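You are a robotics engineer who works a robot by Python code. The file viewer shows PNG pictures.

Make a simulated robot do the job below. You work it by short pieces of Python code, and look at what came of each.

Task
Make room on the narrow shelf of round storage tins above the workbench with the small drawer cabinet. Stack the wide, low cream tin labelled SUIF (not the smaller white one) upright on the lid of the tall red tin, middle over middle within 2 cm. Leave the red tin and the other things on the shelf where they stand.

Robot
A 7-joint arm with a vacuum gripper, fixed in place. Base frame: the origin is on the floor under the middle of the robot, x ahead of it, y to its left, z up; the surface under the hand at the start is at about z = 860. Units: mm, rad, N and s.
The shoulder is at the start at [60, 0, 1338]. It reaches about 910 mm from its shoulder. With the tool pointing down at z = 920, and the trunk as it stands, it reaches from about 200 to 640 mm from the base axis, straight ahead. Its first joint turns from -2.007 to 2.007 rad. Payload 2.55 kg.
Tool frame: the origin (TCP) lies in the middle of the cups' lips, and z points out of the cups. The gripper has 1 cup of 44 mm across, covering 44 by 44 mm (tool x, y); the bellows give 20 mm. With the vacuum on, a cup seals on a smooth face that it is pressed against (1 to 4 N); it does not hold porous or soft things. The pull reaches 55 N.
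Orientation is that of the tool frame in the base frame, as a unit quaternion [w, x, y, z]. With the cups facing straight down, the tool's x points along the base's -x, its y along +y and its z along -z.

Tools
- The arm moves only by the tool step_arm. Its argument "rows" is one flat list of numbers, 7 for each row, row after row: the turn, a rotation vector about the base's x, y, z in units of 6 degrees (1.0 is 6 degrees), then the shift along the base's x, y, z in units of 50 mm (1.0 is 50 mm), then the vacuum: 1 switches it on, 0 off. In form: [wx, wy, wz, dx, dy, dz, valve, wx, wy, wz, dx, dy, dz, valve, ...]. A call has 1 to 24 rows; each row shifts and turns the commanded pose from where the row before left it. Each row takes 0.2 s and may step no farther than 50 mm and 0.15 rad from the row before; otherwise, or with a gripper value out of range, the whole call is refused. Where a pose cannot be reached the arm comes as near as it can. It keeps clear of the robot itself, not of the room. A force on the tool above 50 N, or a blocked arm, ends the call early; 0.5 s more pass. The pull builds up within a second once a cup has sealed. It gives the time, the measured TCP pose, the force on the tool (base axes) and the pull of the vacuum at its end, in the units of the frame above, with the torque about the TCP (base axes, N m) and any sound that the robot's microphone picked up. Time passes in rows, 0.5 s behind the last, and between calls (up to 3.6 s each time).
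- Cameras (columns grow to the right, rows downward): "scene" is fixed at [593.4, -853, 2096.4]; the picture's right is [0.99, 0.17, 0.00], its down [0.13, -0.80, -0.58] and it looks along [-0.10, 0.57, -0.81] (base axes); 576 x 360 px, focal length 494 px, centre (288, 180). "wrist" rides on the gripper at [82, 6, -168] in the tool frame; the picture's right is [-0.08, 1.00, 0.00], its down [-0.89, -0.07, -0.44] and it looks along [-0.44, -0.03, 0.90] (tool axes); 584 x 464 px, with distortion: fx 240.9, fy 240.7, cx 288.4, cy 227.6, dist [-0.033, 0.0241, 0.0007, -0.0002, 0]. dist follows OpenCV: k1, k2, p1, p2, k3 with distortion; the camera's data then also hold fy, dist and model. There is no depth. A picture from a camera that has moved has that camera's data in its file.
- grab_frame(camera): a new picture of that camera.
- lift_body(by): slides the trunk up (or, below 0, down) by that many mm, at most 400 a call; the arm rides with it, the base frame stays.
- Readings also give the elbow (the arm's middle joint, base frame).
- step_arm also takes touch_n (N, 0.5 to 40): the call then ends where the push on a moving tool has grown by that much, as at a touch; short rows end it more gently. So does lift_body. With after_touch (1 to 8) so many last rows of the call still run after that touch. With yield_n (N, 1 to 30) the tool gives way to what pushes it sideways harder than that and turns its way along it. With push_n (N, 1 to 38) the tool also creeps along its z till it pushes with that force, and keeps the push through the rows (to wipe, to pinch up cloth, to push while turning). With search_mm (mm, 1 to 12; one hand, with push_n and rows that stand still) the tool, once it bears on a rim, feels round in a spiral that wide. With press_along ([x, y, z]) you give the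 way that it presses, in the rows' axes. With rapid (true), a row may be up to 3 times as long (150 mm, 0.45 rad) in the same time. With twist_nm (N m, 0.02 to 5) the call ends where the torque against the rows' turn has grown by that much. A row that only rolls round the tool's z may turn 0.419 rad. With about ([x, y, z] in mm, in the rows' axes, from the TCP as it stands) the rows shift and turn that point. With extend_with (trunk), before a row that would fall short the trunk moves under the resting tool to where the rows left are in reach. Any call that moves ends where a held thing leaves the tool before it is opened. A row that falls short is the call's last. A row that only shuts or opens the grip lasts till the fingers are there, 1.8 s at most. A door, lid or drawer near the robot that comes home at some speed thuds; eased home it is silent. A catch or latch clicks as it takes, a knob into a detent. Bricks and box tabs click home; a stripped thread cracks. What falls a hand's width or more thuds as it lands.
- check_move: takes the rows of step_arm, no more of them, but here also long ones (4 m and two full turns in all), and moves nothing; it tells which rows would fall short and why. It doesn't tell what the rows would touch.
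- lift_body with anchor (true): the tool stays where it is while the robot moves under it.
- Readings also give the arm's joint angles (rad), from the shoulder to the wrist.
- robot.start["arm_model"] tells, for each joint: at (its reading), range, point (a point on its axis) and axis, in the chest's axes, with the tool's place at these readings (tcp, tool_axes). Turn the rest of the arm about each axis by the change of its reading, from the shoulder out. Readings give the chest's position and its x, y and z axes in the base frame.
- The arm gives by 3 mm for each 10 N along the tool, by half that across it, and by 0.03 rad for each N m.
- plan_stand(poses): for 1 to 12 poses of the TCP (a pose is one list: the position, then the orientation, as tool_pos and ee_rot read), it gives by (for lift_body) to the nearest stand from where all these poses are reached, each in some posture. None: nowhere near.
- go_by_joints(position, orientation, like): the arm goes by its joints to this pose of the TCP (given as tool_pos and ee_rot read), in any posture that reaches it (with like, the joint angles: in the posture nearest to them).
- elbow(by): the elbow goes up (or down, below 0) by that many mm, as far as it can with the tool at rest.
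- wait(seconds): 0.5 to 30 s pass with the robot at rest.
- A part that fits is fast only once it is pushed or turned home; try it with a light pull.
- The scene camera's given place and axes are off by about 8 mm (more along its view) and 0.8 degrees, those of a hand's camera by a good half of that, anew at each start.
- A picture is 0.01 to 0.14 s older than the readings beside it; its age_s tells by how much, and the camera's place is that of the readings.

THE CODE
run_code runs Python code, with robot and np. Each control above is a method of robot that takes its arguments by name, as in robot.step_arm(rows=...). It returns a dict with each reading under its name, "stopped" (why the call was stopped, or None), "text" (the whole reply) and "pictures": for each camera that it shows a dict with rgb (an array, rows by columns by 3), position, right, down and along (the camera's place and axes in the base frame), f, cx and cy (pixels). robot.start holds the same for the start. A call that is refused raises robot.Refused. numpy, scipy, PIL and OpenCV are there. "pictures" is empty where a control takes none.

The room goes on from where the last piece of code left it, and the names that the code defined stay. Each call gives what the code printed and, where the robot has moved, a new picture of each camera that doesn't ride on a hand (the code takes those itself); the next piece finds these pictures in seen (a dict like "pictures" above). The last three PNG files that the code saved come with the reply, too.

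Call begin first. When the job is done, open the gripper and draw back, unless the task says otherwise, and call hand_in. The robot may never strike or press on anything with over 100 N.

Request:
begin()

```text
The code runs in /workdir/runs/start0.
time_s: 0.0
tool_pos: [432.3, -67.0, 1208.1]
ee_rot: [0.0, 0.0, 1.0, -0.001]
force: [0.0, 0.2, 0.5]
moment: [0.0, 0.01, -0.04]
pull: 0.1
joint angles: [0.182, 0.131, 0.162, 1.89, 0.0, 0.96, -0.182]
elbow: [155.7, -16.2, 1634.7]
trunk travel left (down, up): [-890.0, 100.0]
chest position: [0.7, 2.4, 1337.9]
chest axes: [[1.0, 0.0, -0.0005], [0.0, 1.0, -0.0009], [0.0005, 0.0009, 1.0]]
at 0 s; pictures: scene
```

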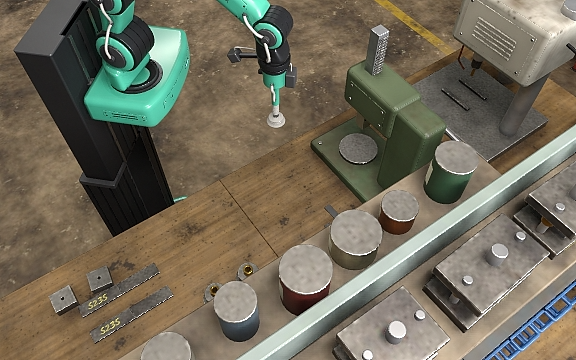

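```python
import numpy as np, cv2
from PIL import Image
print({k:v for k,v in robot.start.items() if k not in('pictures',)})
def save(p,name,s=2):
    Image.fromarray(p['rgb']).resize((p['rgb'].shape[1]*s,p['rgb'].shape[0]*s),Image.LANCZOS).save(name)
r=robot.grab_frame(camera='wrist'); print(r['text'])
w0=r['pictures']['wrist']; print({k:v for k,v in w0.items() if k!='rgb'})
save(w0,'w0.png')
s0=robot.grab_frame(camera='scene')['pictures']['scene']; print({k:v for k,v in s0.items() if k!='rgb'})
save(s0,'s0.png',3)
```

```text
{'stopped': None, 'text': 'time_s: 0.0\ntool_pos: [432.3, -67.0, 1208.1]\nee_rot: [0.0, 0.0, 1.0, -0.001]\nforce: [0.0, 0.2, 0.5]\nmoment: [0.0, 0.01, -0.04]\npull: 0.1\njoint angles: [0.182, 0.131, 0.162, 1.89, 0.0, 0.96, -0.182]\nelbow: [155.7, -16.2, 1634.7]\ntrunk travel left (down, up): [-890.0, 100.0]\nchest position: [0.7, 2.4, 1337.9]\nchest axes: [[1.0, 0.0, -0.0005], [0.0, 1.0, -0.0009], [0.0005, 0.0009, 1.0]]', 'time_s': 0.0, 'tool_pos': [432.3, -67.0, 1208.1], 'ee_rot': [0.0, 0.0, 1.0, -0.001], 'force': [0.0, 0.2, 0.5], 'moment': [0.0, 0.01, -0.04], 'pull': 0.1, 'joint angles': [0.182, 0.131, 0.162, 1.89, 0.0, 0.96, -0.182], 'elbow': [155.7, -16.2, 1634.7], 'trunk travel left (down, up)': [-890.0, 100.0], 'chest position': [0.7, 2.4, 1337.9], 'chest axes': [[1.0, 0.0, -0.0005], [0.0, 1.0, -0.0009], [0.0005, 0.0009, 1.0]], 'arm_model': {'at': [0.18117, 0.13003, 0.16197, 1.88949, -0.00017, 0.95993, -0.18099], 'range': [[-1.95477, 1.95477], [-0.31416, 2.70526], [-0.45379, 1.65806], [0.03491, 2.56563], [-2.86234, 2.86234], [-2.00713, 0.95993], [-3.00197, 3.00197]], 'point': [[59.4, -1.1, -99.8], [59.3, -1.1, 0.2], [79.3, -4.9, 155.8], [157.3, -19.4, 295.8], [259.0, -38.0, 267.0], [432.4, -69.6, 143.8], [432.4, -69.5, 73.8]], 'axis': [[0.0005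, 0.0009, -1.0], [0.1801, 0.9836, 0.0009], [0.1801, 0.9836, 0.0009], [0.1801, 0.9836, 0.0009], [0.8061, -0.1471, -0.5732], [0.18, 0.9837, 0.0008], [0.0005, 0.0007, -1.0]], 'slides': [False, False, False, False, False, False, False], 'tcp': [432.5, -69.4, -129.2], 'tool_axes': [[-1.0, 0.0001, -0.0005], [0.0001, 1.0, 0.0007], [0.0005, 0.0007, -1.0]]}}
taken
{'position': array([ 350.6,  -60. , 1377.6]), 'right': array([ 7.860e-02,  9.969e-01, -8.000e-04]), 'down': array([ 0.8924, -0.07  ,  0.4458]), 'along': array([ 0.4445, -0.0358, -0.8951]), 'f': 240.9, 'cx': 288.4, 'cy': 227.6, 'fy': 240.7, 'dist': array([-0.033 ,  0.0241,  0.0007, -0.0002,  0.    ]), 'model': 'radial', 'age_s': 0.035}
{'position': array([ 593.4, -853. , 2096.4]), 'right': array([0.9862, 0.1654, 0.    ]), 'down': array([ 0.1346, -0.8026, -0.5811]), 'along': array([-0.0961,  0.5731, -0.8138]), 'f': 494.5, 'cx': 288.0, 'cy': 180.0, 'age_s': 0.051}
at 0 s; pictures: w0.png, s0.png
```

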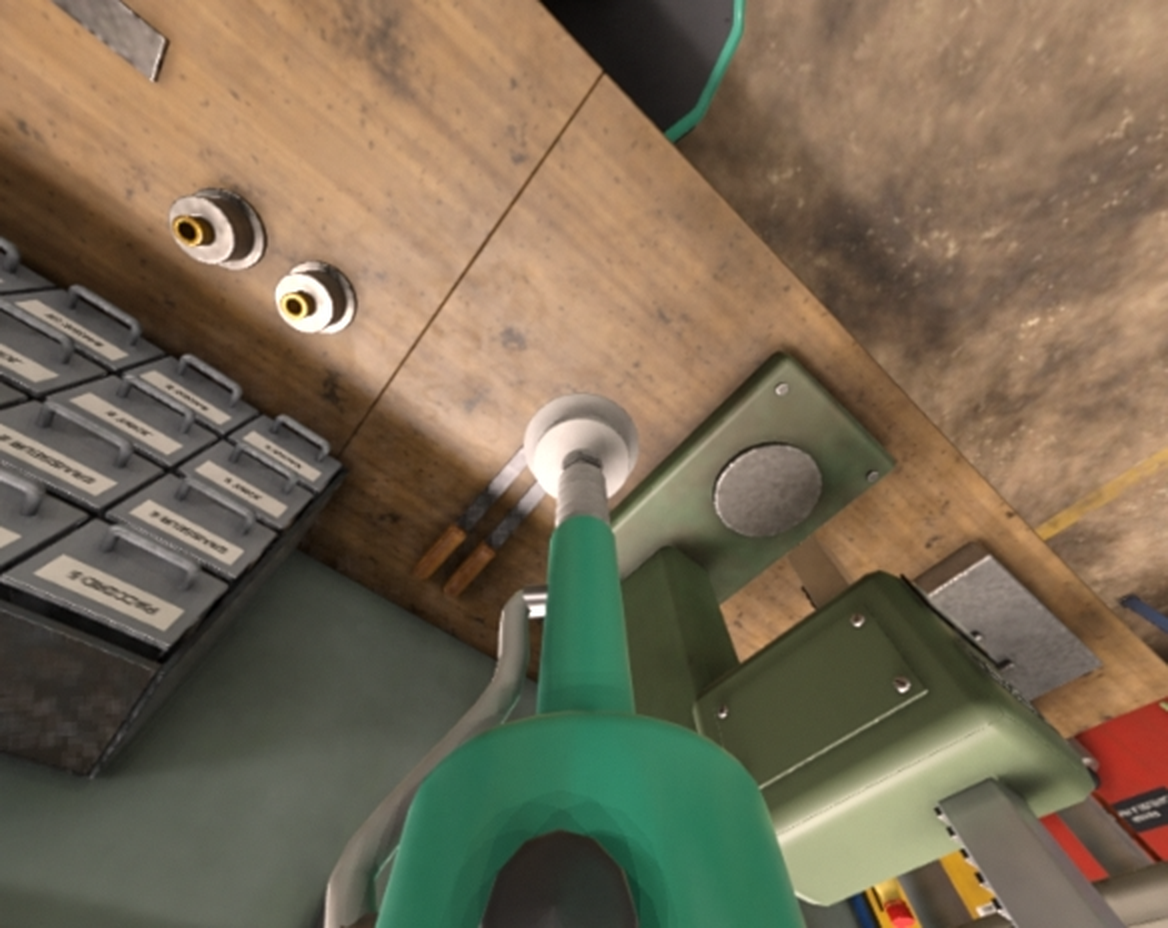

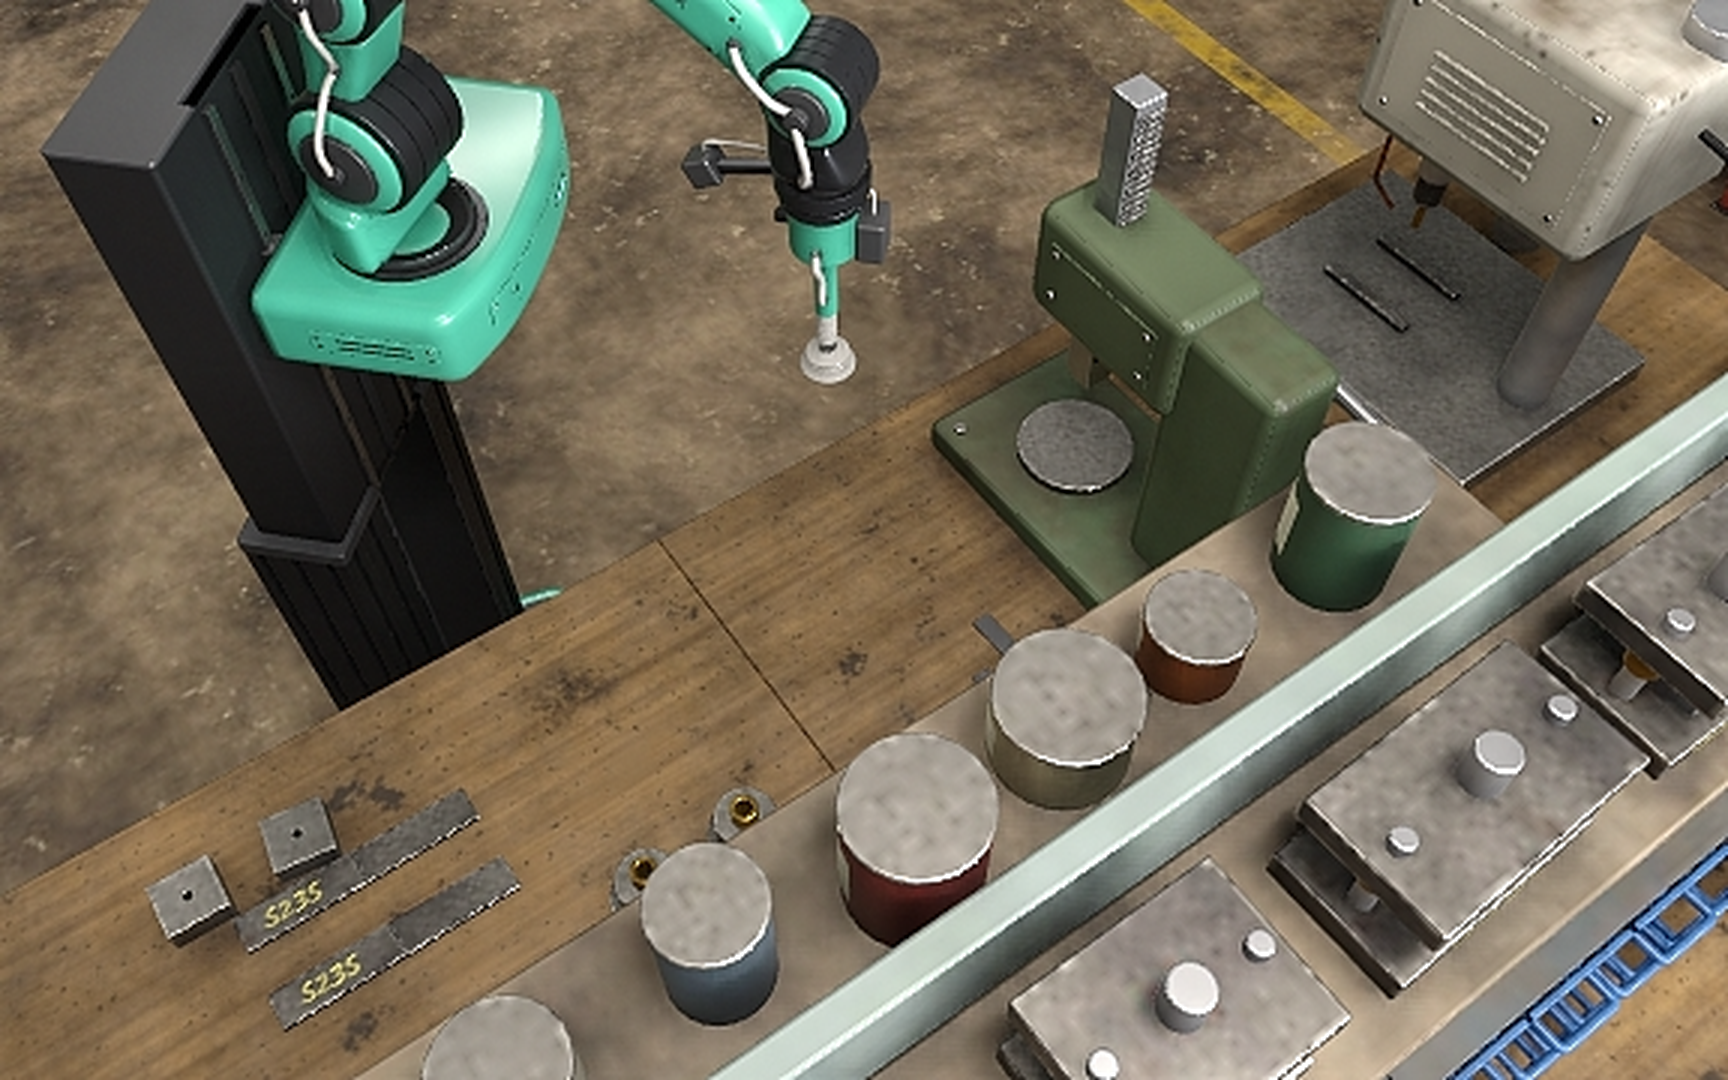

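```python
from scipy.spatial.transform import Rotation as Rot
np.set_printoptions(precision=3,suppress=True,linewidth=160)
def ray(p,u,v):
    if 'dist' in p:
        K=np.array([[p['f'],0,p['cx']],[0,p['fy'],p['cy']],[0,0,1]])
        x,y=cv2.undistortPoints(np.array([[[u,v]]],float),K,np.array(p['dist']))[0,0]
    else:
        x,y=(u-p['cx'])/p['f'],(v-p['cy'])/p['f']
    d=p['along']+x*p['right']+y*p['down']
    return np.array(p['position']),d/np.linalg.norm(d)
def onz(p,u,v,z):
    o,d=ray(p,u,v); return o+d*(z-o[2])/d[2]
def proj(p,P):
    P=np.atleast_2d(P)-p['position']
    c=np.stack([P@p['right'],P@p['down'],P@p['along']],1)
    x=c[:,0]/c[:,2];y=c[:,1]/c[:,2]
    if 'dist' in p:
        k1,k2,p1,p2,k3=p['dist'];r2=x*x+y*y
        g=1+k1*r2+k2*r2**2+k3*r2**3
        x,y=x*g+2*p1*x*y+p2*(r2+2*x*x),y*g+p1*(r2+2*y*y)+2*p2*x*y
    return np.stack([p['cx']+p['f']*x,p['cy']+p.get('fy',p['f'])*y],1)
print('bench edge',onz(s0,0,895/3,860),onz(s0,660/3,540/3,860),onz(s0,1380/3,150/3,860))
print('wrist edge',onz(w0,540/2,0,860),onz(w0,604/2,72/2,860),onz(w0,1168/2,690/2,860))
print('wall',onz(w0,300/2,550/2,860),onz(w0,495/2,660/2,860))
for n,(u,v) in dict(red=(917,805),cream=(1068,697),orange=(1200,615),green=(1370,470),blue=(707,903),white=(498,1060),edge1=(355,1080),edge2=(1290,490),wall1=(710,1080),wall2=(1728,375)).items():
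    print(n,[onz(s0,u/3,v/3,z) for z in (1300,1400,1500,1600)])
print(proj(s0,[432.3,-67,1208.1])*3)
```

```text
bench edge [-234.788 -483.57   860.   ] [241.357 -16.849 860.   ] [989.067 721.183 860.   ]
wrist edge [187.85  -77.872 860.   ] [238.923 -27.915 860.   ] [1085.233  803.438  860.   ]
wall [ 720.377 -462.694  860.   ] [ 947.732 -233.296  860.   ]
red [array([ 561.441, -474.903, 1300.   ]), array([ 565.454, -522.378, 1400.   ]), array([ 569.467, -569.854, 1500.   ]), array([ 573.48, -617.33, 1600.  ])]
cream [array([ 642.314, -388.148, 1300.   ]), array([ 636.172, -446.517, 1400.   ]), array([ 630.03 , -504.886, 1500.   ]), array([ 623.888, -563.255, 1600.   ])]
orange [array([ 720.033, -314.637, 1300.   ]), array([ 704.132, -382.236, 1400.   ]), array([ 688.231, -449.836, 1500.   ]), array([ 672.331, -517.435, 1600.   ])]
green [array([ 830.308, -177.11 , 1300.   ]), array([ 800.56 , -261.978, 1400.   ]), array([ 770.813, -346.846, 1500.   ]), array([ 741.066, -431.714, 1600.   ])]
blue [array([ 453.833, -553.759, 1300.   ]), array([ 471.358, -591.333, 1400.   ]), array([ 488.882, -628.907, 1500.   ]), array([ 506.407, -666.481, 1600.   ])]
white [array([ 364.669, -656.567, 1300.   ]), array([ 393.39 , -681.232, 1400.   ]), array([ 422.11 , -705.898, 1500.   ]), array([ 450.831, -730.563, 1600.   ])]
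edge1 [array([ 293.988, -678.857, 1300.   ]), array([ 331.583, -700.723, 1400.   ]), array([ 369.179, -722.589, 1500.   ]), array([ 406.775, -744.456, 1600.   ])]
edge2 [array([ 776.462, -203.571, 1300.   ]), array([ 753.476, -285.117, 1400.   ]), array([ 730.489, -366.662, 1500.   ]), array([ 707.503, -448.208, 1600.   ])]
wall1 [array([ 477.293, -648.114, 1300.   ]), array([ 491.872, -673.84 , 1400.   ]), array([ 506.451, -699.567, 1500.   ]), array([ 521.03 , -725.293, 1600.   ])]
wall2 [array([1085.908,  -46.469, 1300.   ]), array([1024.066, -147.741, 1400.   ]), array([ 962.224, -249.013, 1500.   ]), array([ 900.382, -350.285, 1600.   ])]
[[827.971 369.871]]
at 0 s; pictures: none, as the robot has not moved
```

```python
A=np.array([0.713,0.701,0]);A/=np.linalg.norm(A);N=np.array([A[1],-A[0],0]);Z=np.array([0,0,1.])
state=dict(robot.start)
def q2R(q): return Rot.from_quat([q[1],q[2],q[3],q[0]])
def R2q(R):
    x,y,z,w=R.as_quat(); return [float(w),float(x),float(y),float(z)]
def upd(r,show=True):
    global state
    state=r
    if show: print(r['text'])
    return r
def rows_to(P,R=None,valve=0,step=30,astep=0.1,P0=None,R0=None):
    P0=np.array(state['tool_pos']) if P0 is None else np.array(P0); R0=q2R(state['ee_rot']) if R0 is None else R0
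    d=np.array(P,float)-P0
    w=np.zeros(3) if R is None else (R*R0.inv()).as_rotvec()
    n=int(max(1,np.ceil(np.linalg.norm(d)/step),np.ceil(np.linalg.norm(w)/astep)))
    row=list(w/n/np.radians(6))+list(d/n/50)+[valve]
    return [float(x) for x in row]*n
Rdown=q2R([0,0,1,0])
def toolR(yaw,tilt=0,roll=0):
    # yaw: heading (deg) ; tilt: tool z raised toward heading; roll about tool z
    return Rot.from_euler('z',yaw,degrees=True)*Rot.from_euler('y',-tilt,degrees=True)*Rdown*Rot.from_euler('z',roll,degrees=True)
am=robot.start['arm_model']
def fk(q,chest=None):
    chest=np.array(state['chest position']) if chest is None else np.array(chest)
    T=np.eye(4);pts=[]
    for i in range(7):
        p=np.array(am['point'][i]);a=np.array(am['axis'][i]);a/=np.linalg.norm(a)
        pts.append(T[:3,:3]@p+T[:3,3]+chest)
        Rm=Rot.from_rotvec(a*(q[i]-am['at'][i])).as_matrix()
        M=np.eye(4);M[:3,:3]=Rm;M[:3,3]=p-Rm@p
        T=T@M
    tcp=T[:3,:3]@np.array(am['tcp'])+T[:3,3]+chest
    return tcp,T[:3,:3]@np.array(am['tool_axes']).T,np.array(pts)
print(fk(state['joint angles']))
R=toolR(-45,45); print(R.as_matrix())
print(robot.check_move(rows=rows_to([430,-230,1480],R))['text'])
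for z in (1400,1450,1500,1550,1600):
    print(z,robot.plan_stand(poses=[[565,-522,z]+R2q(toolR(-45))])['text'])
```

```text
(array([ 432.786,  -67.205, 1208.179]), array([[-1.   ,  0.   , -0.001],
       [ 0.   ,  1.   ,  0.001],
       [ 0.001,  0.001, -1.   ]]), array([[  60.1  ,    1.3  , 1238.1  ],
       [  60.   ,    1.3  , 1338.1  ],
       [  80.145,   -2.544, 1493.68 ],
       [ 158.271,  -17.134, 1633.601],
       [ 259.913,  -35.81 , 1604.645],
       [ 433.103,  -67.52 , 1481.178],
       [ 432.996,  -67.391, 1411.179]]))
[[-0.5    0.707  0.5  ]
 [ 0.5    0.707 -0.5  ]
 [-0.707  0.    -0.707]]
every row is in reach
1400 by: None
1450 by: None
1500 by: None
1550 by: None
1600 by: None
at 0 s; pictures: scene
```

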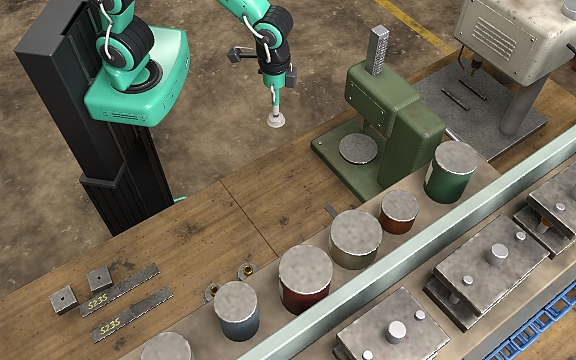

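```python
r=upd(robot.step_arm(rows=rows_to([400,-190,1450],toolR(-45,50))))
def grab(name=None,s=2,cam='wrist'):
    p=robot.grab_frame(camera=cam)['pictures'][cam]
    if name: save(p,name,s)
    return p
w1=grab('w1.png')
```

```text
time_s: 3.6
tool_pos: [402.6, -189.5, 1453.3]
ee_rot: [0.392, 0.345, 0.838, -0.158]
force: [0.5, -0.6, 0.6]
moment: [-0.03, -0.01, 0.01]
pull: 0.0
joint angles: [0.227, -0.326, -0.34, 2.367, -0.625, 0.754, 0.864]
elbow: [-56.7, 24.2, 1632.8]
joints allow a turn about the tool's z of: [2.094, -3.84]
trunk travel left (down, up): [-890.0, 100.0]
chest position: [-1.1, 1.8, 1338.4]
chest axes: [[1.0, 0.0, 0.0005], [0.0, 1.0, -0.001], [-0.0005, 0.001, 1.0]]
at 4 s; pictures: scene, w1.png
```

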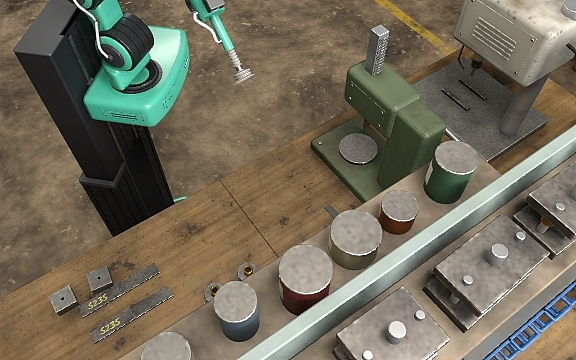

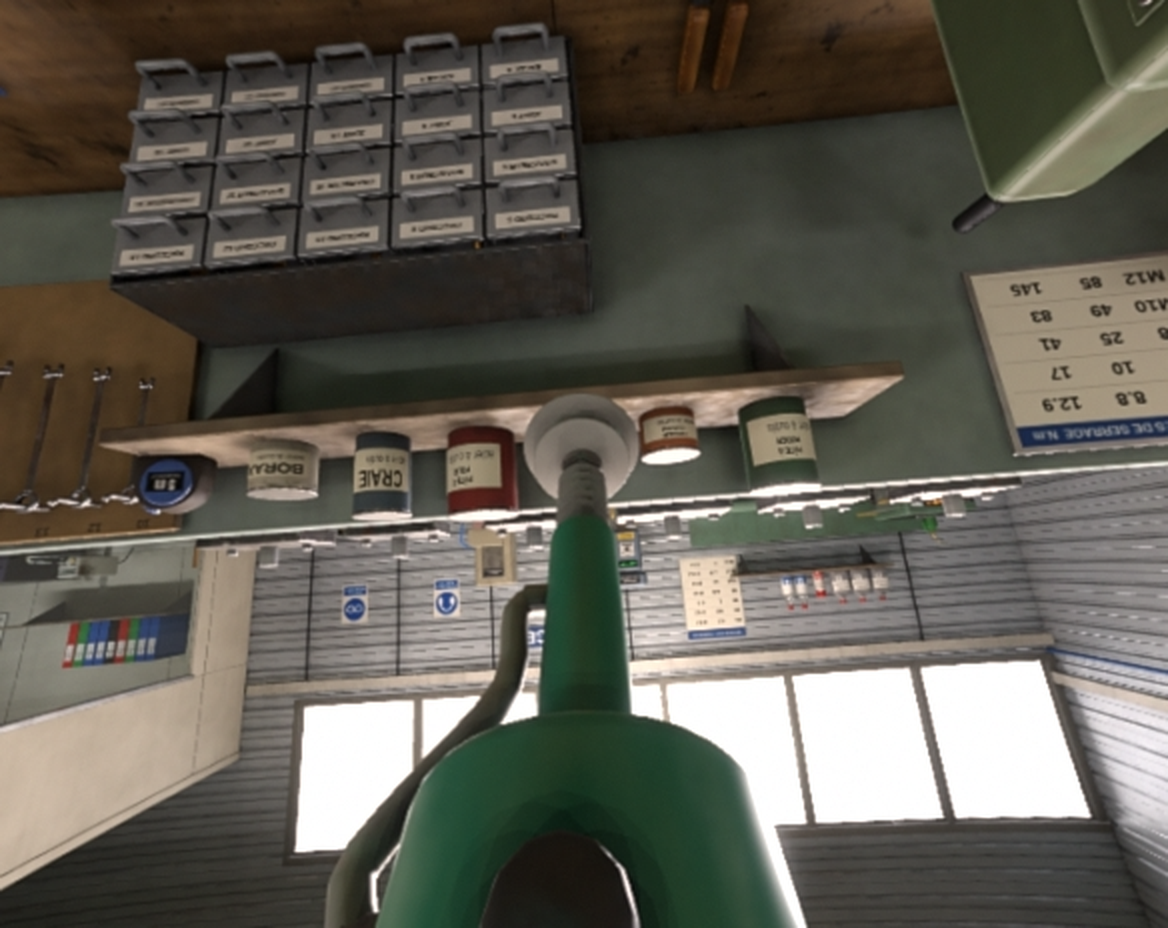

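```python
def tri(obs):
    M=np.zeros((3,3));b=np.zeros(3);rs=[]
    for p,u,v in obs:
        o,d=ray(p,u,v);Pm=np.eye(3)-np.outer(d,d);M+=Pm;b+=Pm@o;rs.append((o,Pm))
    X=np.linalg.solve(M,b)
    return X,[round(float(np.linalg.norm(Pm@(X-o))),1) for o,Pm in rs]
print(w1['position'])
for n,(a,b) in dict(red=((917,805),(483,516)),orange=((1200,615),(671,456)),green=((1370,470),(784,490)),blue=((707,903),(383,516))).items():
    X,e=tri([(s0,a[0]/3,a[1]/3),(w1,b[0]/2,b[1]/2)]);print(n,X,e,X@A,X@N)
print(robot.check_move(rows=rows_to([480,-270,1500],toolR(-45,70)))['text'])
```

```text
[ 277.4  -57.9 1497.6]
red [ 569.223 -533.967 1428.324] [3.1, 3.1] 31.548959023685413 779.8335648899367
orange [ 708.761 -366.047 1378.757] [1.9, 1.9] 248.77643266839897 757.9203700189653
green [ 793.375 -282.836 1425.81 ] [0.9, 0.9] 367.4508121414059 757.905458015506
blue [ 479.146 -598.814 1423.533] [3.9, 3.9] -78.14647045756935 762.92393073859
every row is in reach
at 4 s; pictures: scene
```

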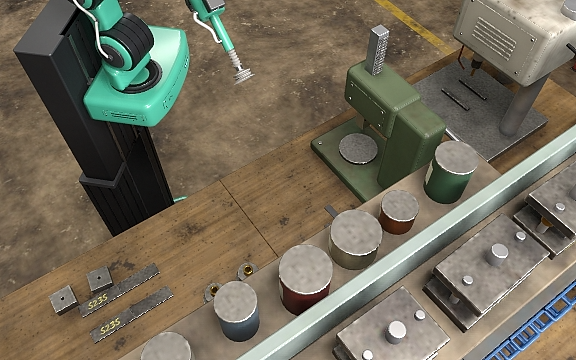

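```python
r=upd(robot.lift_body(by=100))
r=upd(robot.step_arm(rows=rows_to([520,-320,1500],toolR(-45,65))))
w2=grab()
def saveflip(p,name,s=2,box=None):
    im=p['rgb']
    if box: im=im[box[1]:box[3],box[0]:box[2]]
    im=im[::-1,::-1]
    Image.fromarray(im).resize((im.shape[1]*s,im.shape[0]*s),Image.LANCZOS).save(name)
saveflip(w2,'w2.png',2)
```

```text
time_s: 5.5
tool_pos: [401.7, -188.5, 1549.6]
ee_rot: [0.391, 0.344, 0.839, -0.159]
force: [-0.1, -0.2, -0.9]
moment: [-0.02, -0.02, 0.03]
pull: 0.0
joint angles: [0.225, -0.325, -0.34, 2.363, -0.625, 0.757, 0.864]
elbow: [-54.8, 28.4, 1730.0]
trunk travel left (down, up): [-990.0, 0.0]
chest position: [-1.0, 1.6, 1435.6]
chest axes: [[1.0, 0.0, 0.0005], [0.0, 1.0, -0.001], [-0.0005, 0.001, 1.0]]
time_s: 8.1
tool_pos: [520.2, -321.3, 1503.5]
ee_rot: [0.496, 0.325, 0.778, -0.207]
force: [-0.7, 0.4, 0.0]
moment: [-0.01, -0.02, -0.02]
pull: 0.0
joint angles: [0.476, 0.087, -0.197, 2.227, -1.871, 0.298, 2.021]
elbow: [88.8, -15.9, 1754.6]
joints allow a turn about the tool's z of: [1.222, -5.061]
trunk travel left (down, up): [-990.0, 0.0]
chest position: [-0.3, 0.6, 1435.9]
chest axes: [[1.0, 0.0, -0.0001], [0.0, 1.0, -0.0006], [0.0001, 0.0006, 1.0]]
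at 8 s; pictures: scene, w2.png
```

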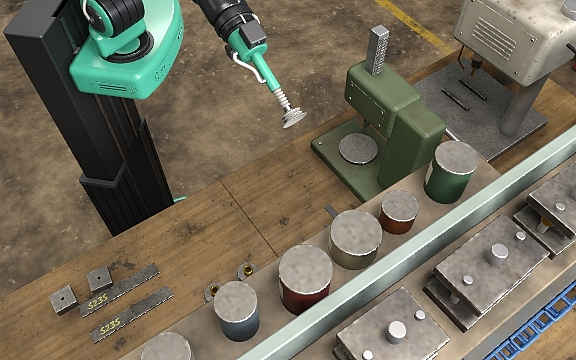

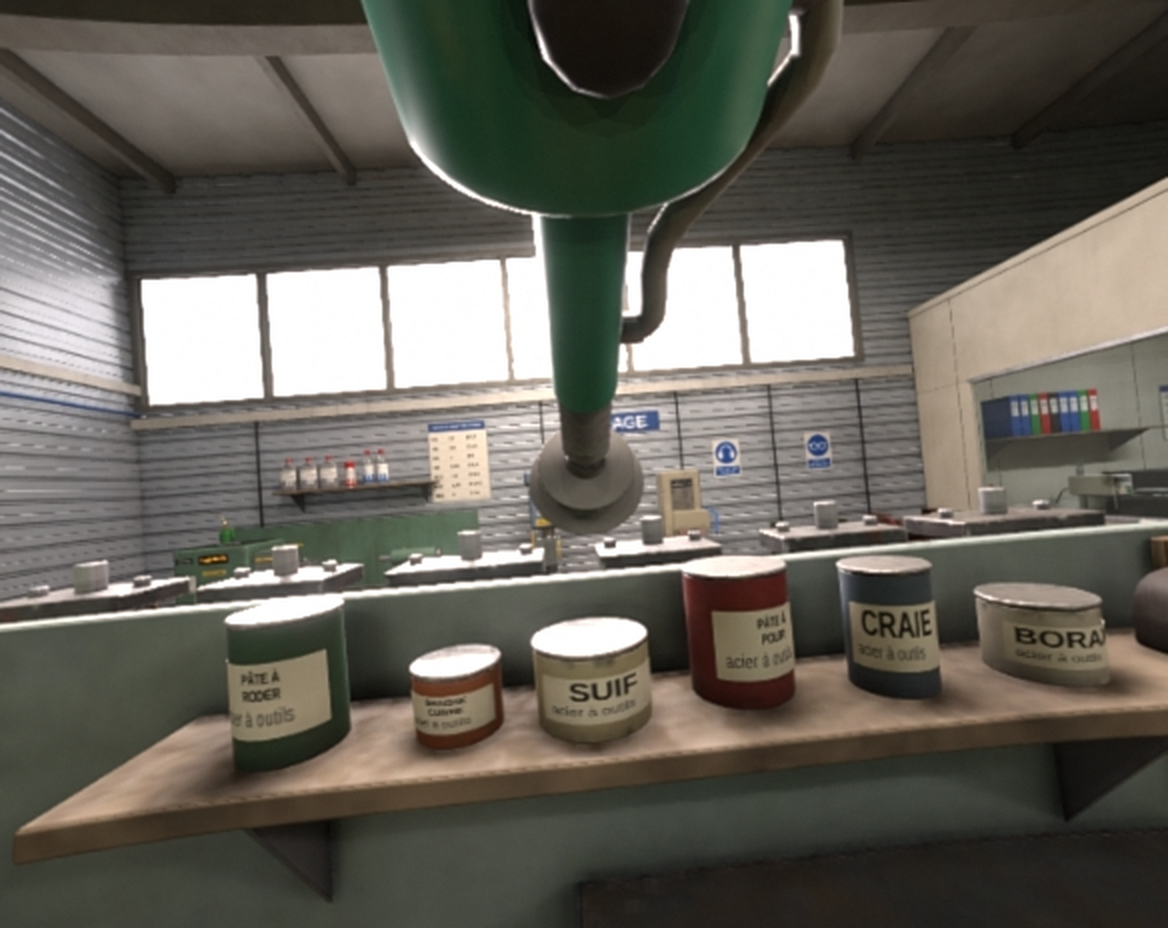

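```python
def W(a,n,z): return a*A+n*N+z*Z
def anz(P): return np.array([P@A,P@N,P[2]])
def fl(u,v,s=2): return (583.5-u/s,463.5-v/s)
for n,(a,b) in dict(red=((917,805),(735,566)),suif=((1068,697),(590,636)),orange=((1200,615),(456,661)),green=((1370,470),(285,609)),blue=((707,903),(884,565))).items():
    X,e=tri([(s0,a[0]/3,a[1]/3),(w2,*fl(*b))]);print(n,X,e,anz(X))
X,e=tri([(s0,1075/3,443/3),(w0,768/2,488/2)]);print('press plate',anz(X),e)
o,d=ray(s0,1140/3,90/3); 
for z in (1300,1350,1400,1450): print(anz(onz(s0,1140/3,90/3,z)))
print(anz(np.array(state['tool_pos'])))
views=[w1,w2]
for P,R in [(W(60,620,1500),toolR(-45,55)),(W(90,640,1490),toolR(-20,60)),(W(100,640,1490),toolR(-70,60))]:
    print(robot.check_move(rows=rows_to(P,R))['text'])
```

```text
red [ 567.901 -535.005 1428.148] [1.5, 1.5] [  29.878  779.646 1428.148]
suif [ 637.895 -439.132 1389.19 ] [1.4, 1.4] [ 147.004  760.353 1389.19 ]
orange [ 707.43  -368.469 1379.844] [0.1, 0.1] [ 246.129  758.715 1379.844]
green [ 792.731 -284.336 1426.556] [0.1, 0.1] [ 365.94   758.524 1426.556]
blue [ 477.719 -599.599 1423.178] [2.3, 2.3] [ -79.715  762.483 1423.178]
press plate [556.787 354.619 907.392] [3.8, 3.8]
[ 608.666  310.265 1300.   ]
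[ 559.473  355.093 1350.   ]
[ 510.281  399.92  1400.   ]
[ 461.088  444.748 1450.   ]
[ 145.688  593.815 1503.5  ]
every row is in reach
every row is in reach
every row is in reach
at 8 s; pictures: scene
```

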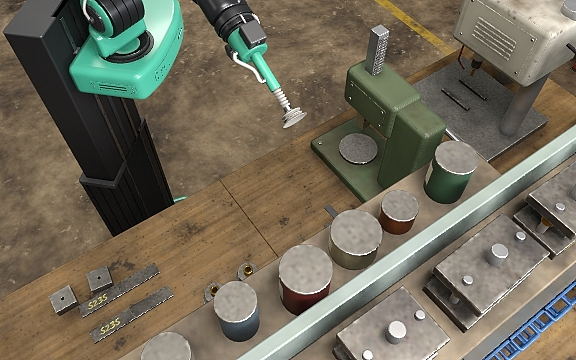

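```python
def go(P,R=None,valve=0,step=25,astep=0.08,show=False,**k):
    rows=rows_to(P,R,valve,step,astep)
    c=robot.check_move(rows=rows)['text']
    if 'every row is in reach' not in c:
        print('NOT MOVED',c); return None
    r=upd(robot.step_arm(rows=rows,**k),show)
    print('at',anz(np.array(r['tool_pos'])),'F',r['force'],'pull',r['pull'],'q',r['joint angles'],'stopped',r['stopped'])
    return r
new=[]
for i,(P,R) in enumerate([(W(150,720,1510),toolR(-68,60)),(W(90,730,1520),toolR(-45,55)),(W(40,715,1510),toolR(-25,60))]):
    if go(P,R):
        upd(robot.wait(seconds=0.5),False)
        p=grab();new.append(p);saveflip(p,f'v{i}.png',2)
views+=new
```

```text
at [ 151.018  721.903 1507.1  ] F [-0.2, -0.2, 0.2] pull 0.1 q [0.389, 0.653, -0.271, 1.456, -1.091, 0.777, 1.415] stopped None
at [  89.275  729.074 1521.6  ] F [-0.2, -0.5, 0.4] pull 0.1 q [0.7, 0.501, -0.257, 1.564, -0.19, 0.379, 0.229] stopped None
at [  39.729  715.139 1509.2  ] F [-0.2, 0.1, 0.2] pull 0.0 q [0.979, 0.485, -0.22, 1.639, 1.093, 0.524, -1.323] stopped None
at 16 s; pictures: scene, v0.png, v1.png, v2.png
```

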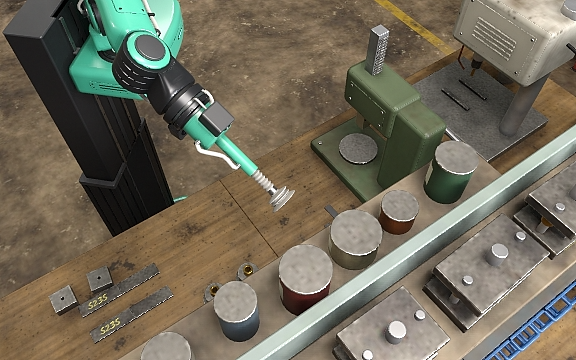

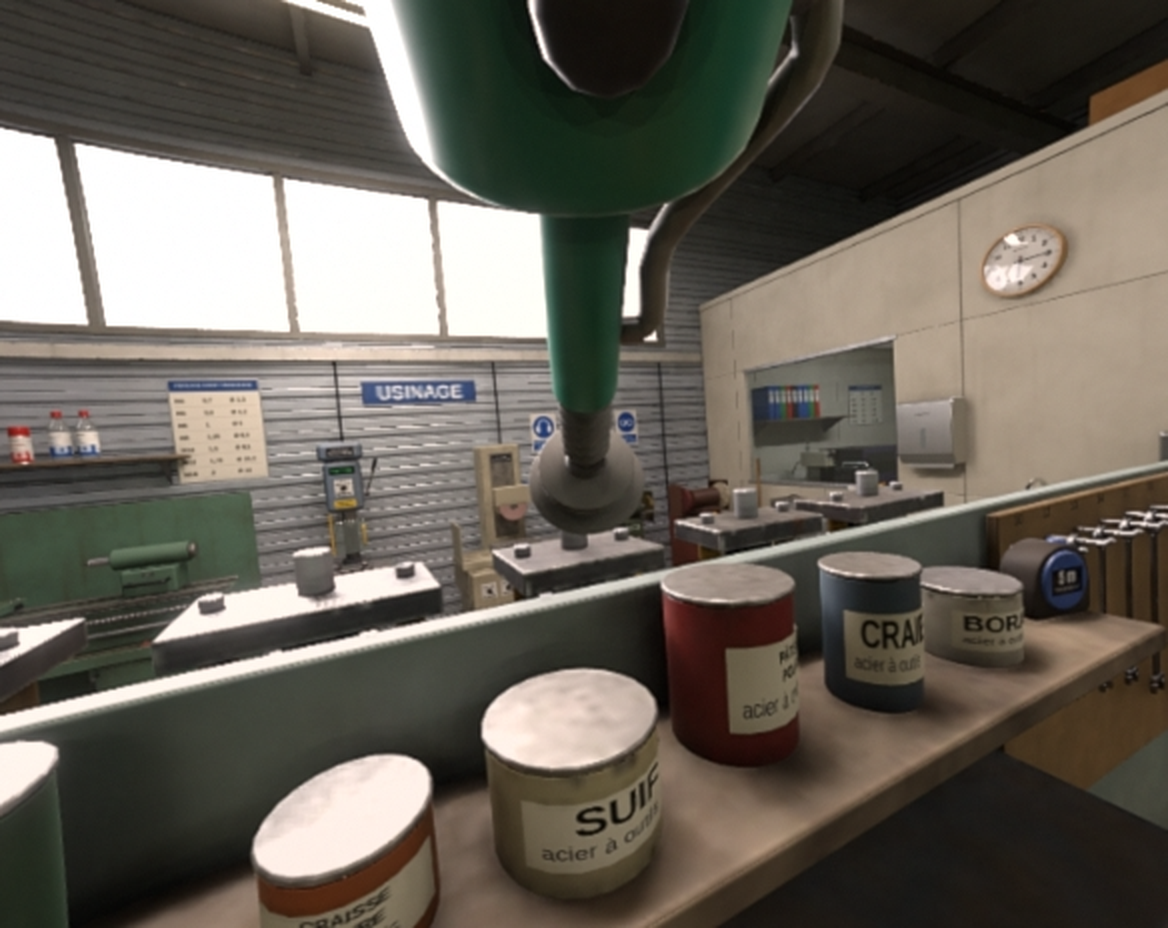

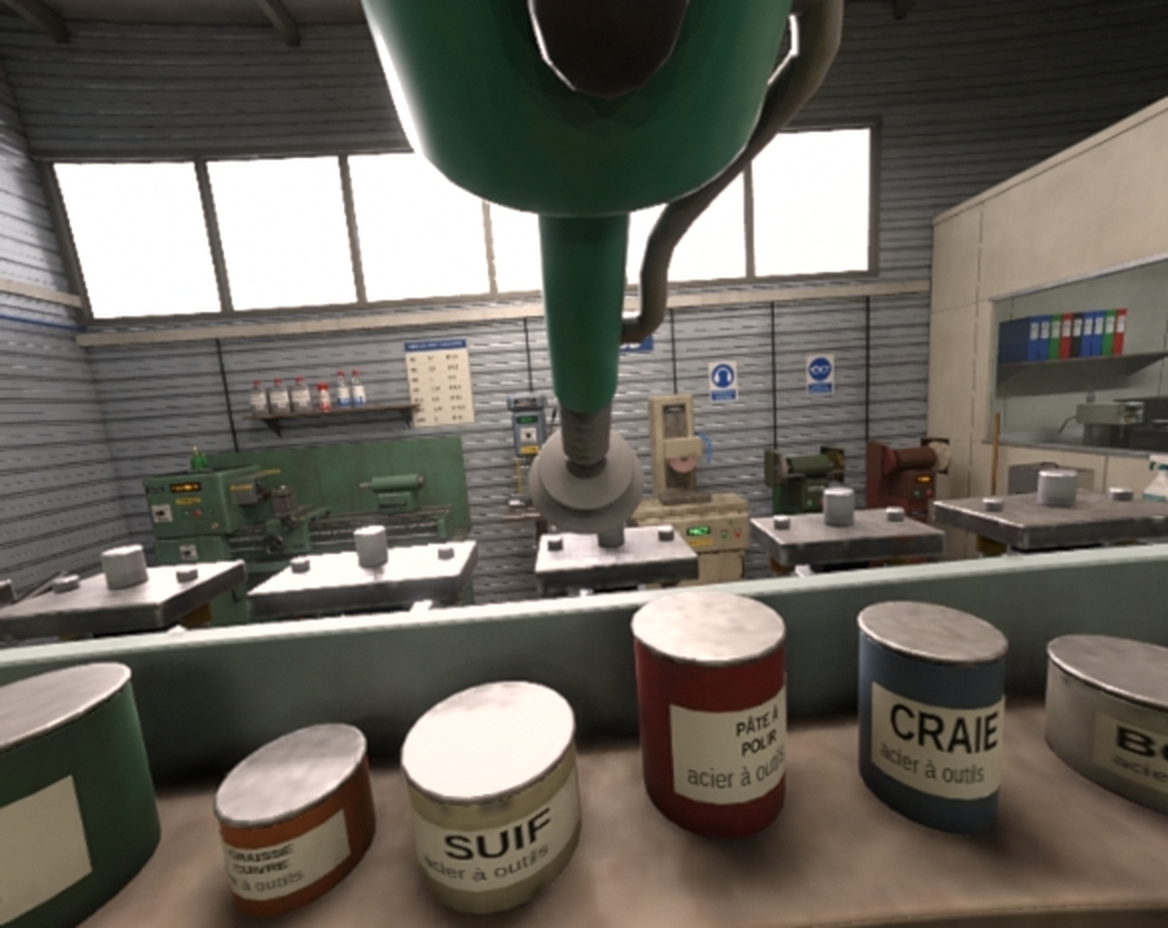

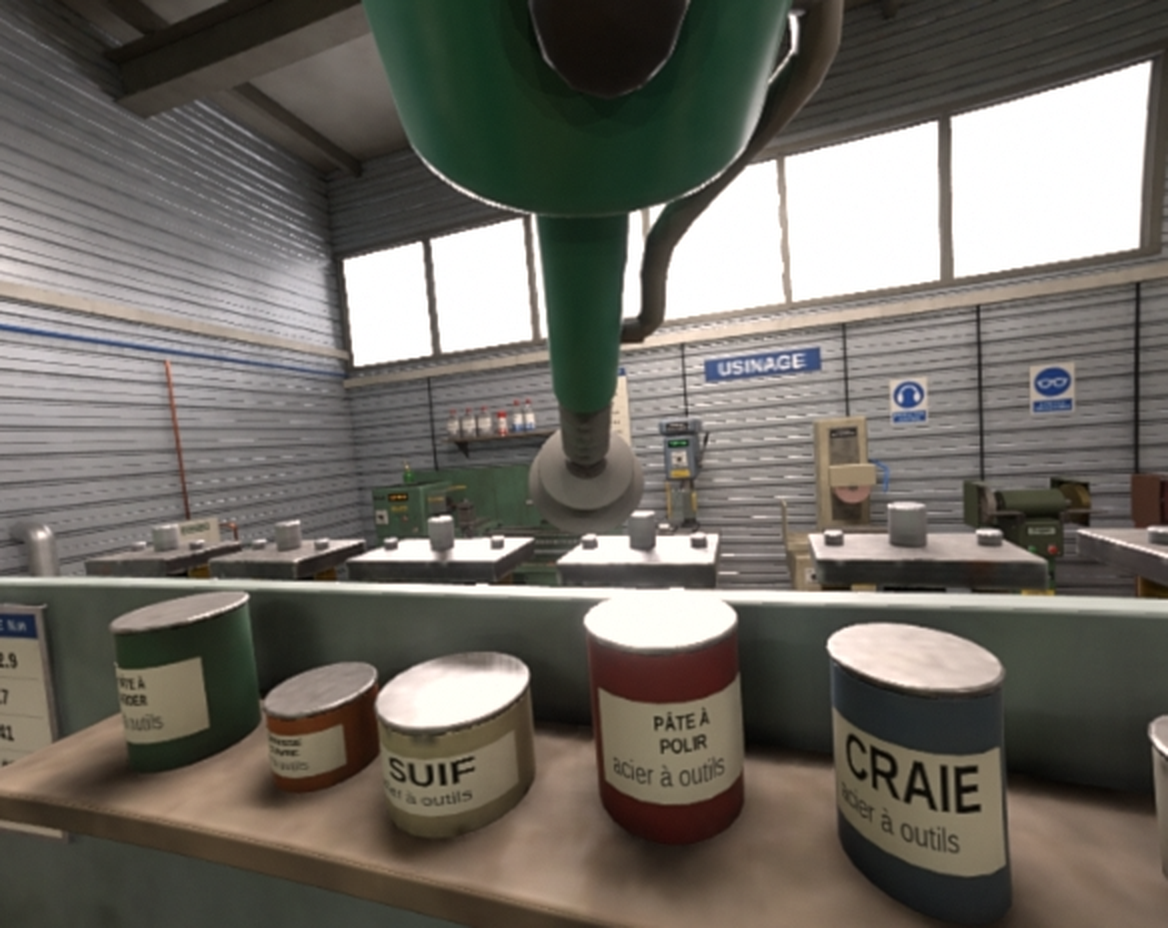

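```python
from scipy.optimize import least_squares
v0,v1,v2=new
def corr(p,c):
    Rm=np.stack([p['right'],p['down'],p['along']],1)
    U,_,Vt=np.linalg.svd(Rm);Rm=U@Vt
    R2=Rm@Rot.from_rotvec(c[3:]).as_matrix()
    q=dict(p);q['position']=p['position']+Rm@c[:3];q['right'],q['down'],q['along']=R2.T
    return q
th=np.linspace(0,2*np.pi,721)
def circ(x,y,z,r): return np.stack([x+r*np.cos(th),y+r*np.sin(th),np.full_like(th,z)],1)
pts={
 ('suif','top'):[(v0,[(482,730),(500,697),(540,675),(590,669),(635,681),(657,710),(600,765),(550,771)]),
                 (v1,[(402,760),(425,717),(470,689),(515,681),(555,692),(575,722),(530,783),(460,800)]),
                 (v2,[(376,708),(400,678),(445,658),(490,652),(529,675),(480,717),(420,730)]),
                 (w2,[(531,641),(560,622),(600,617),(648,631),(590,656)])],
 ('suif','bot'):[(v0,[(520,881),(570,897),(620,887)]),(v1,[(440,900),(480,912),(530,897)]),(v2,[(410,831),(440,837),(490,823)]),(w2,[(560,737),(595,743),(630,735)])],
 ('red','top'):[(v0,[(661,585),(690,567),(730,562),(770,567),(794,585),(730,605)]),
                (v1,[(632,623),(660,596),(700,590),(750,598),(785,630),(715,662)]),
                (v2,[(584,622),(615,598),(660,591),(710,596),(738,617),(660,650)]),
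                (w2,[(682,569),(735,556),(786,565),(735,576)])],
 ('red','bot'):[(v0,[(700,755),(745,767),(785,757)]),(v1,[(675,822),(725,837),(765,826)]),(v2,[(630,830),(675,843),(720,833)]),(w2,[(715,704),(750,709),(780,703)])]}
def model(x):
    return {('suif','top'):circ(x[0],x[1],x[2],x[3]),('suif','bot'):circ(x[0],x[1],x[8],x[3]-0.7),('red','top'):circ(x[4],x[5],x[6],x[7]),('red','bot'):circ(x[4],x[5],x[8],x[7]-0.7)}
# cup outline in the wrist picture (lip circle r=22 at the TCP)
st2=dict(state)
cupc=(np.array(st2['tool_pos'])+22*(np.cos(th)[:,None]*q2R(st2['ee_rot']).apply([1,0,0])+np.sin(th)[:,None]*q2R(st2['ee_rot']).apply([0,1,0])))
def res(x):
    c=x[9:15];m=model(x);o=[]
    for k,l in pts.items():
        for p,uv in l:
            pr=proj(corr(p,c),m[k])
            for u,v in uv: o.append(np.min(np.linalg.norm(pr-np.array(fl(u,v)),axis=1)))
    pr=proj(corr(v2,c),cupc)
    for u,v in [(530,484),(643,484),(586,534)]: o.append(np.min(np.linalg.norm(pr-np.array(fl(u,v)),axis=1)))
    return np.r_[np.array(o)/0.7,c[:3]/3,c[3:]/0.006]
x0=np.r_[638,-439,1389,41,568,-535,1428,39,1322,np.zeros(6)]
sol=least_squares(res,x0,x_scale=np.r_[np.ones(12),[.002]*3],diff_step=None)
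X=sol.x;CC=X[9:15];print(X,np.sqrt(np.mean((sol.fun[:-6]*.7)**2)))
print(anz(X[:3]),anz(X[4:7]))
def overlay(p,cs,name,box=None,s=3):
    im=cv2.resize(p['rgb'],None,fx=s,fy=s,interpolation=cv2.INTER_CUBIC)
    for c in cs:
        for u,v in proj(p,c[::12]): cv2.circle(im,(int((u+.5)*s),int((v+.5)*s)),1,(0,255,255),-1)
    if box: im=im[box[1]*s:box[3]*s,box[0]*s:box[2]*s]
    if 'dist' in p: im=im[::-1,::-1]
    Image.fromarray(im).save(name)
overlay(corr(v1,CC),list(model(X).values())+[cupc],'o1.png',(150,0,420,270),4)
overlay(corr(v0,CC),list(model(X).values()),'o0.png',(150,0,420,270),4)
overlay(s0,list(model(X).values()),'os.png',(250,180,420,340),6)
```

```text
[ 642.678 -443.532 1388.21    42.929  573.879 -542.126 1427.168   41.142 1331.351   -0.257    0.064   -1.473   -0.      -0.003    0.004] 0.7259119702742874
[ 147.33   766.843 1388.21 ] [  29.149  788.916 1427.168]
at 16 s; pictures: o1.png, o0.png, os.png
```

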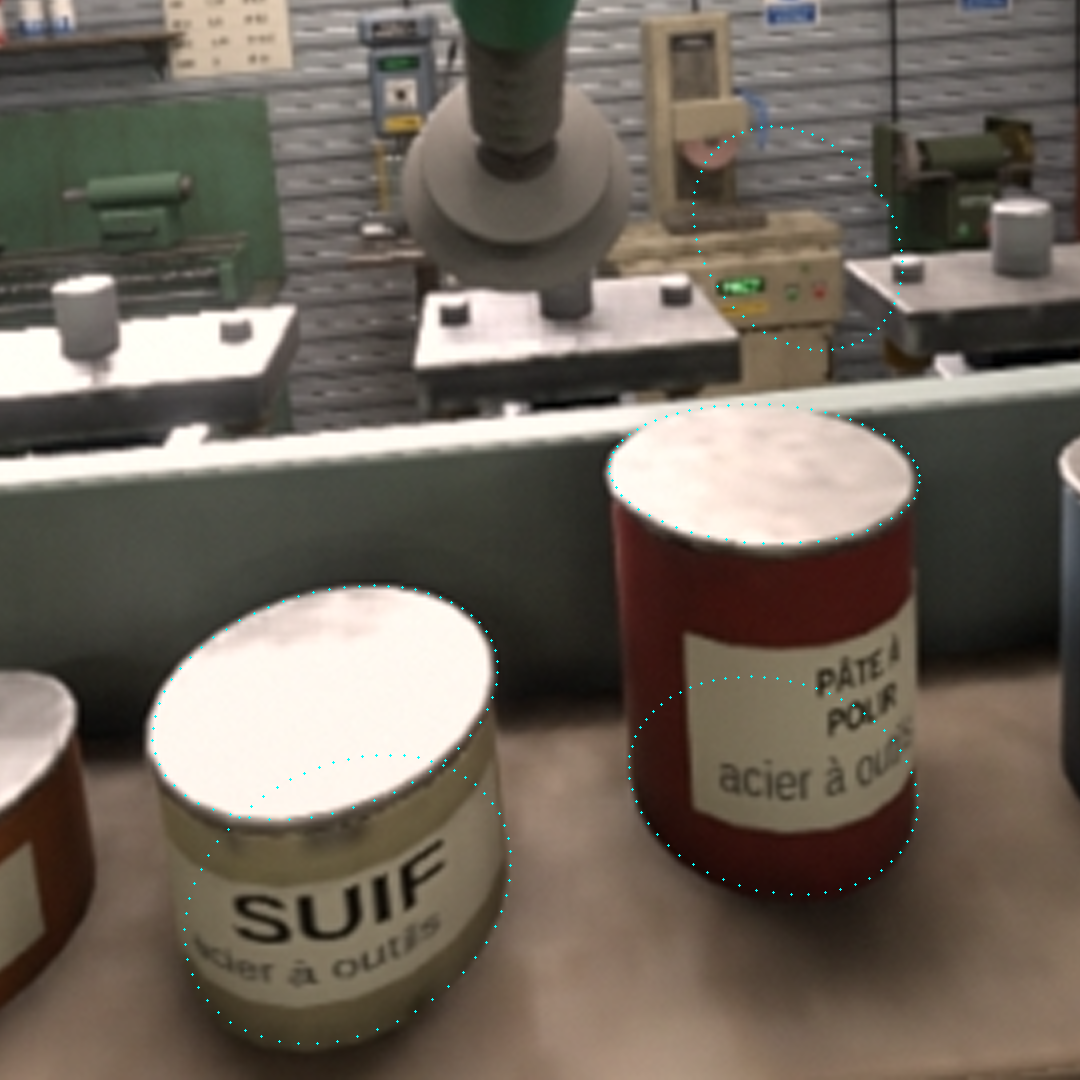

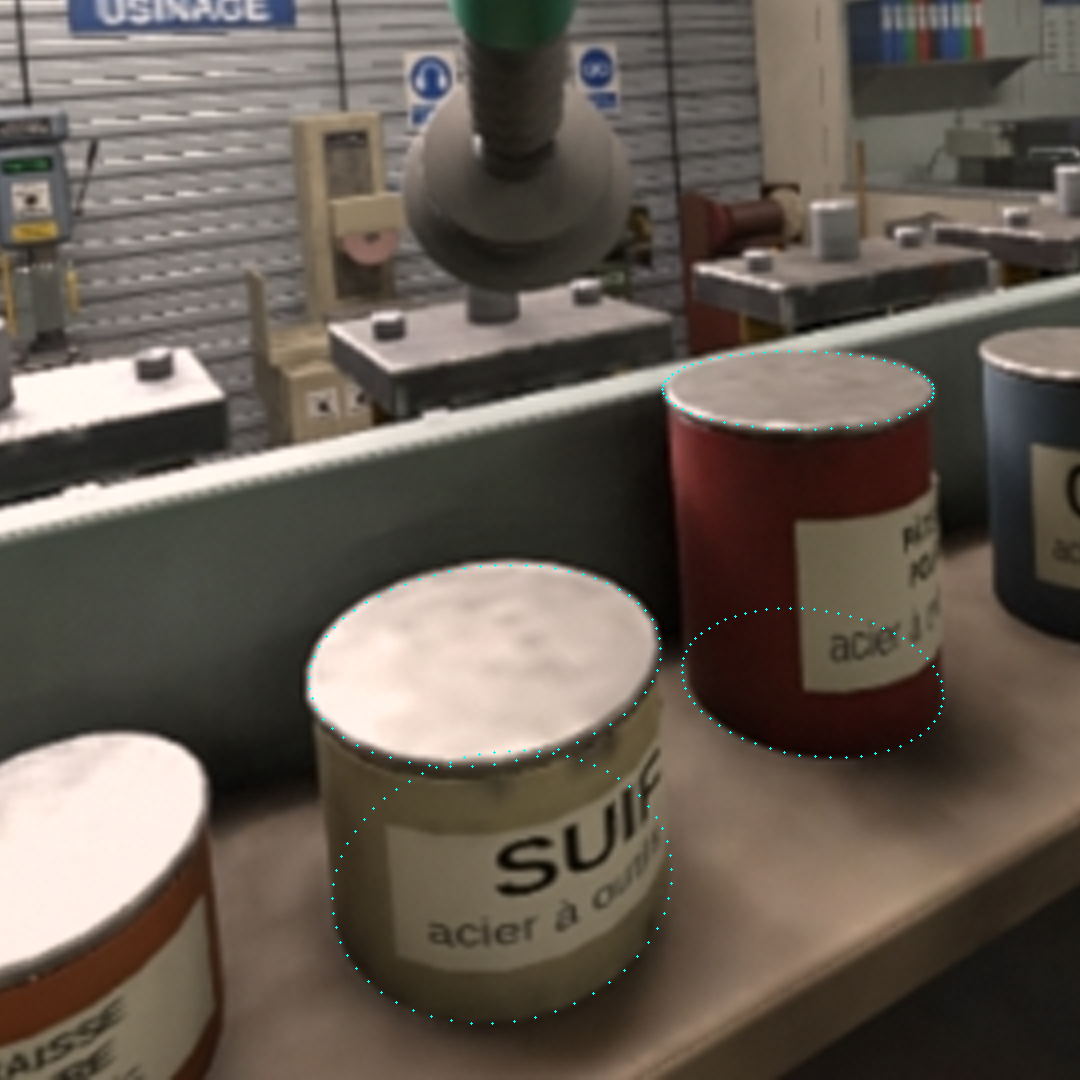

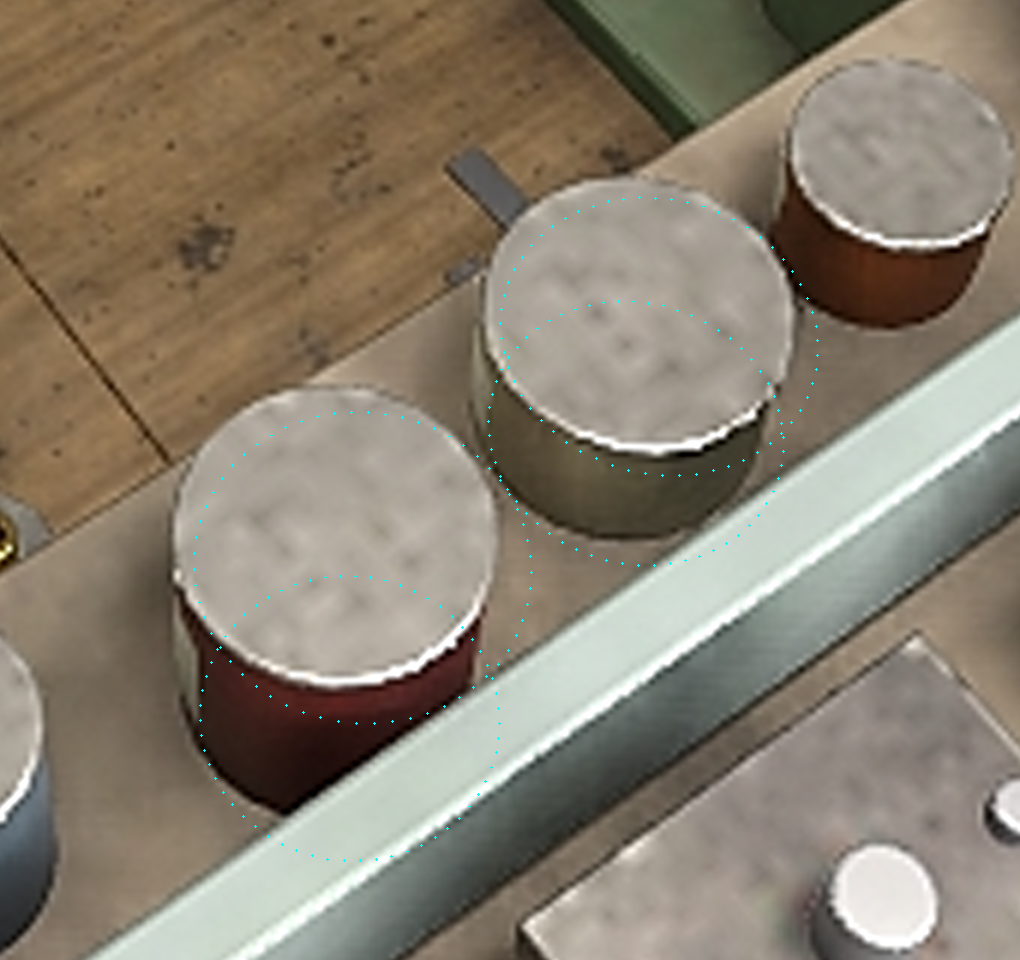

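```python
S=np.array([X[0],X[1],0]);RD=np.array([X[4],X[5],0]);ZS=X[8]
yaw=-41;Rg=toolR(yaw,90);D=Rg.apply([0,0,1]);L=np.cross(Z,D);print(D,L)
print('cab',anz(tri([(w1,590/2,245/2),(w2,*fl(580,883))])[0]),anz(tri([(w1,592/2,312/2),(w2,*fl(580,883))])[0]))
for P in (S-D*42+Z*1360,S-D*42+Z*1480,RD-D*42+Z*1480,RD-D*42+Z*1456):
    print(robot.plan_stand(poses=[list(P)+R2q(Rg)])['text'])
go(S-D*140+Z*1500,toolR(-38,58))
print(robot.check_move(rows=rows_to(S-D*130+Z*1400,Rg))['text'])
```

```text
[ 0.755 -0.656 -0.   ] [ 0.656  0.755 -0.   ]
cab [ 262.501 2572.385 -273.533] [ 175.681  834.892 1150.635]
by: 0.0
by: 0.0
by: 0.0
by: 0.0
at [ 136.988  626.912 1501.3  ] F [0.2, 0.4, -0.1] pull 0.1 q [0.62, 0.171, -0.192, 2.039, -0.307, 0.112, 0.328] stopped None
would fall short: row 1, 2, 3, 4, 5, 6 (row 1: the arm can't take that pose from this posture; short by 14.0 mm and 0.07 rad; another posture of the arm reaches the last pose; with extend_with the robot looks for a place from which the rows are in reach)
at 18 s; pictures: scene
```

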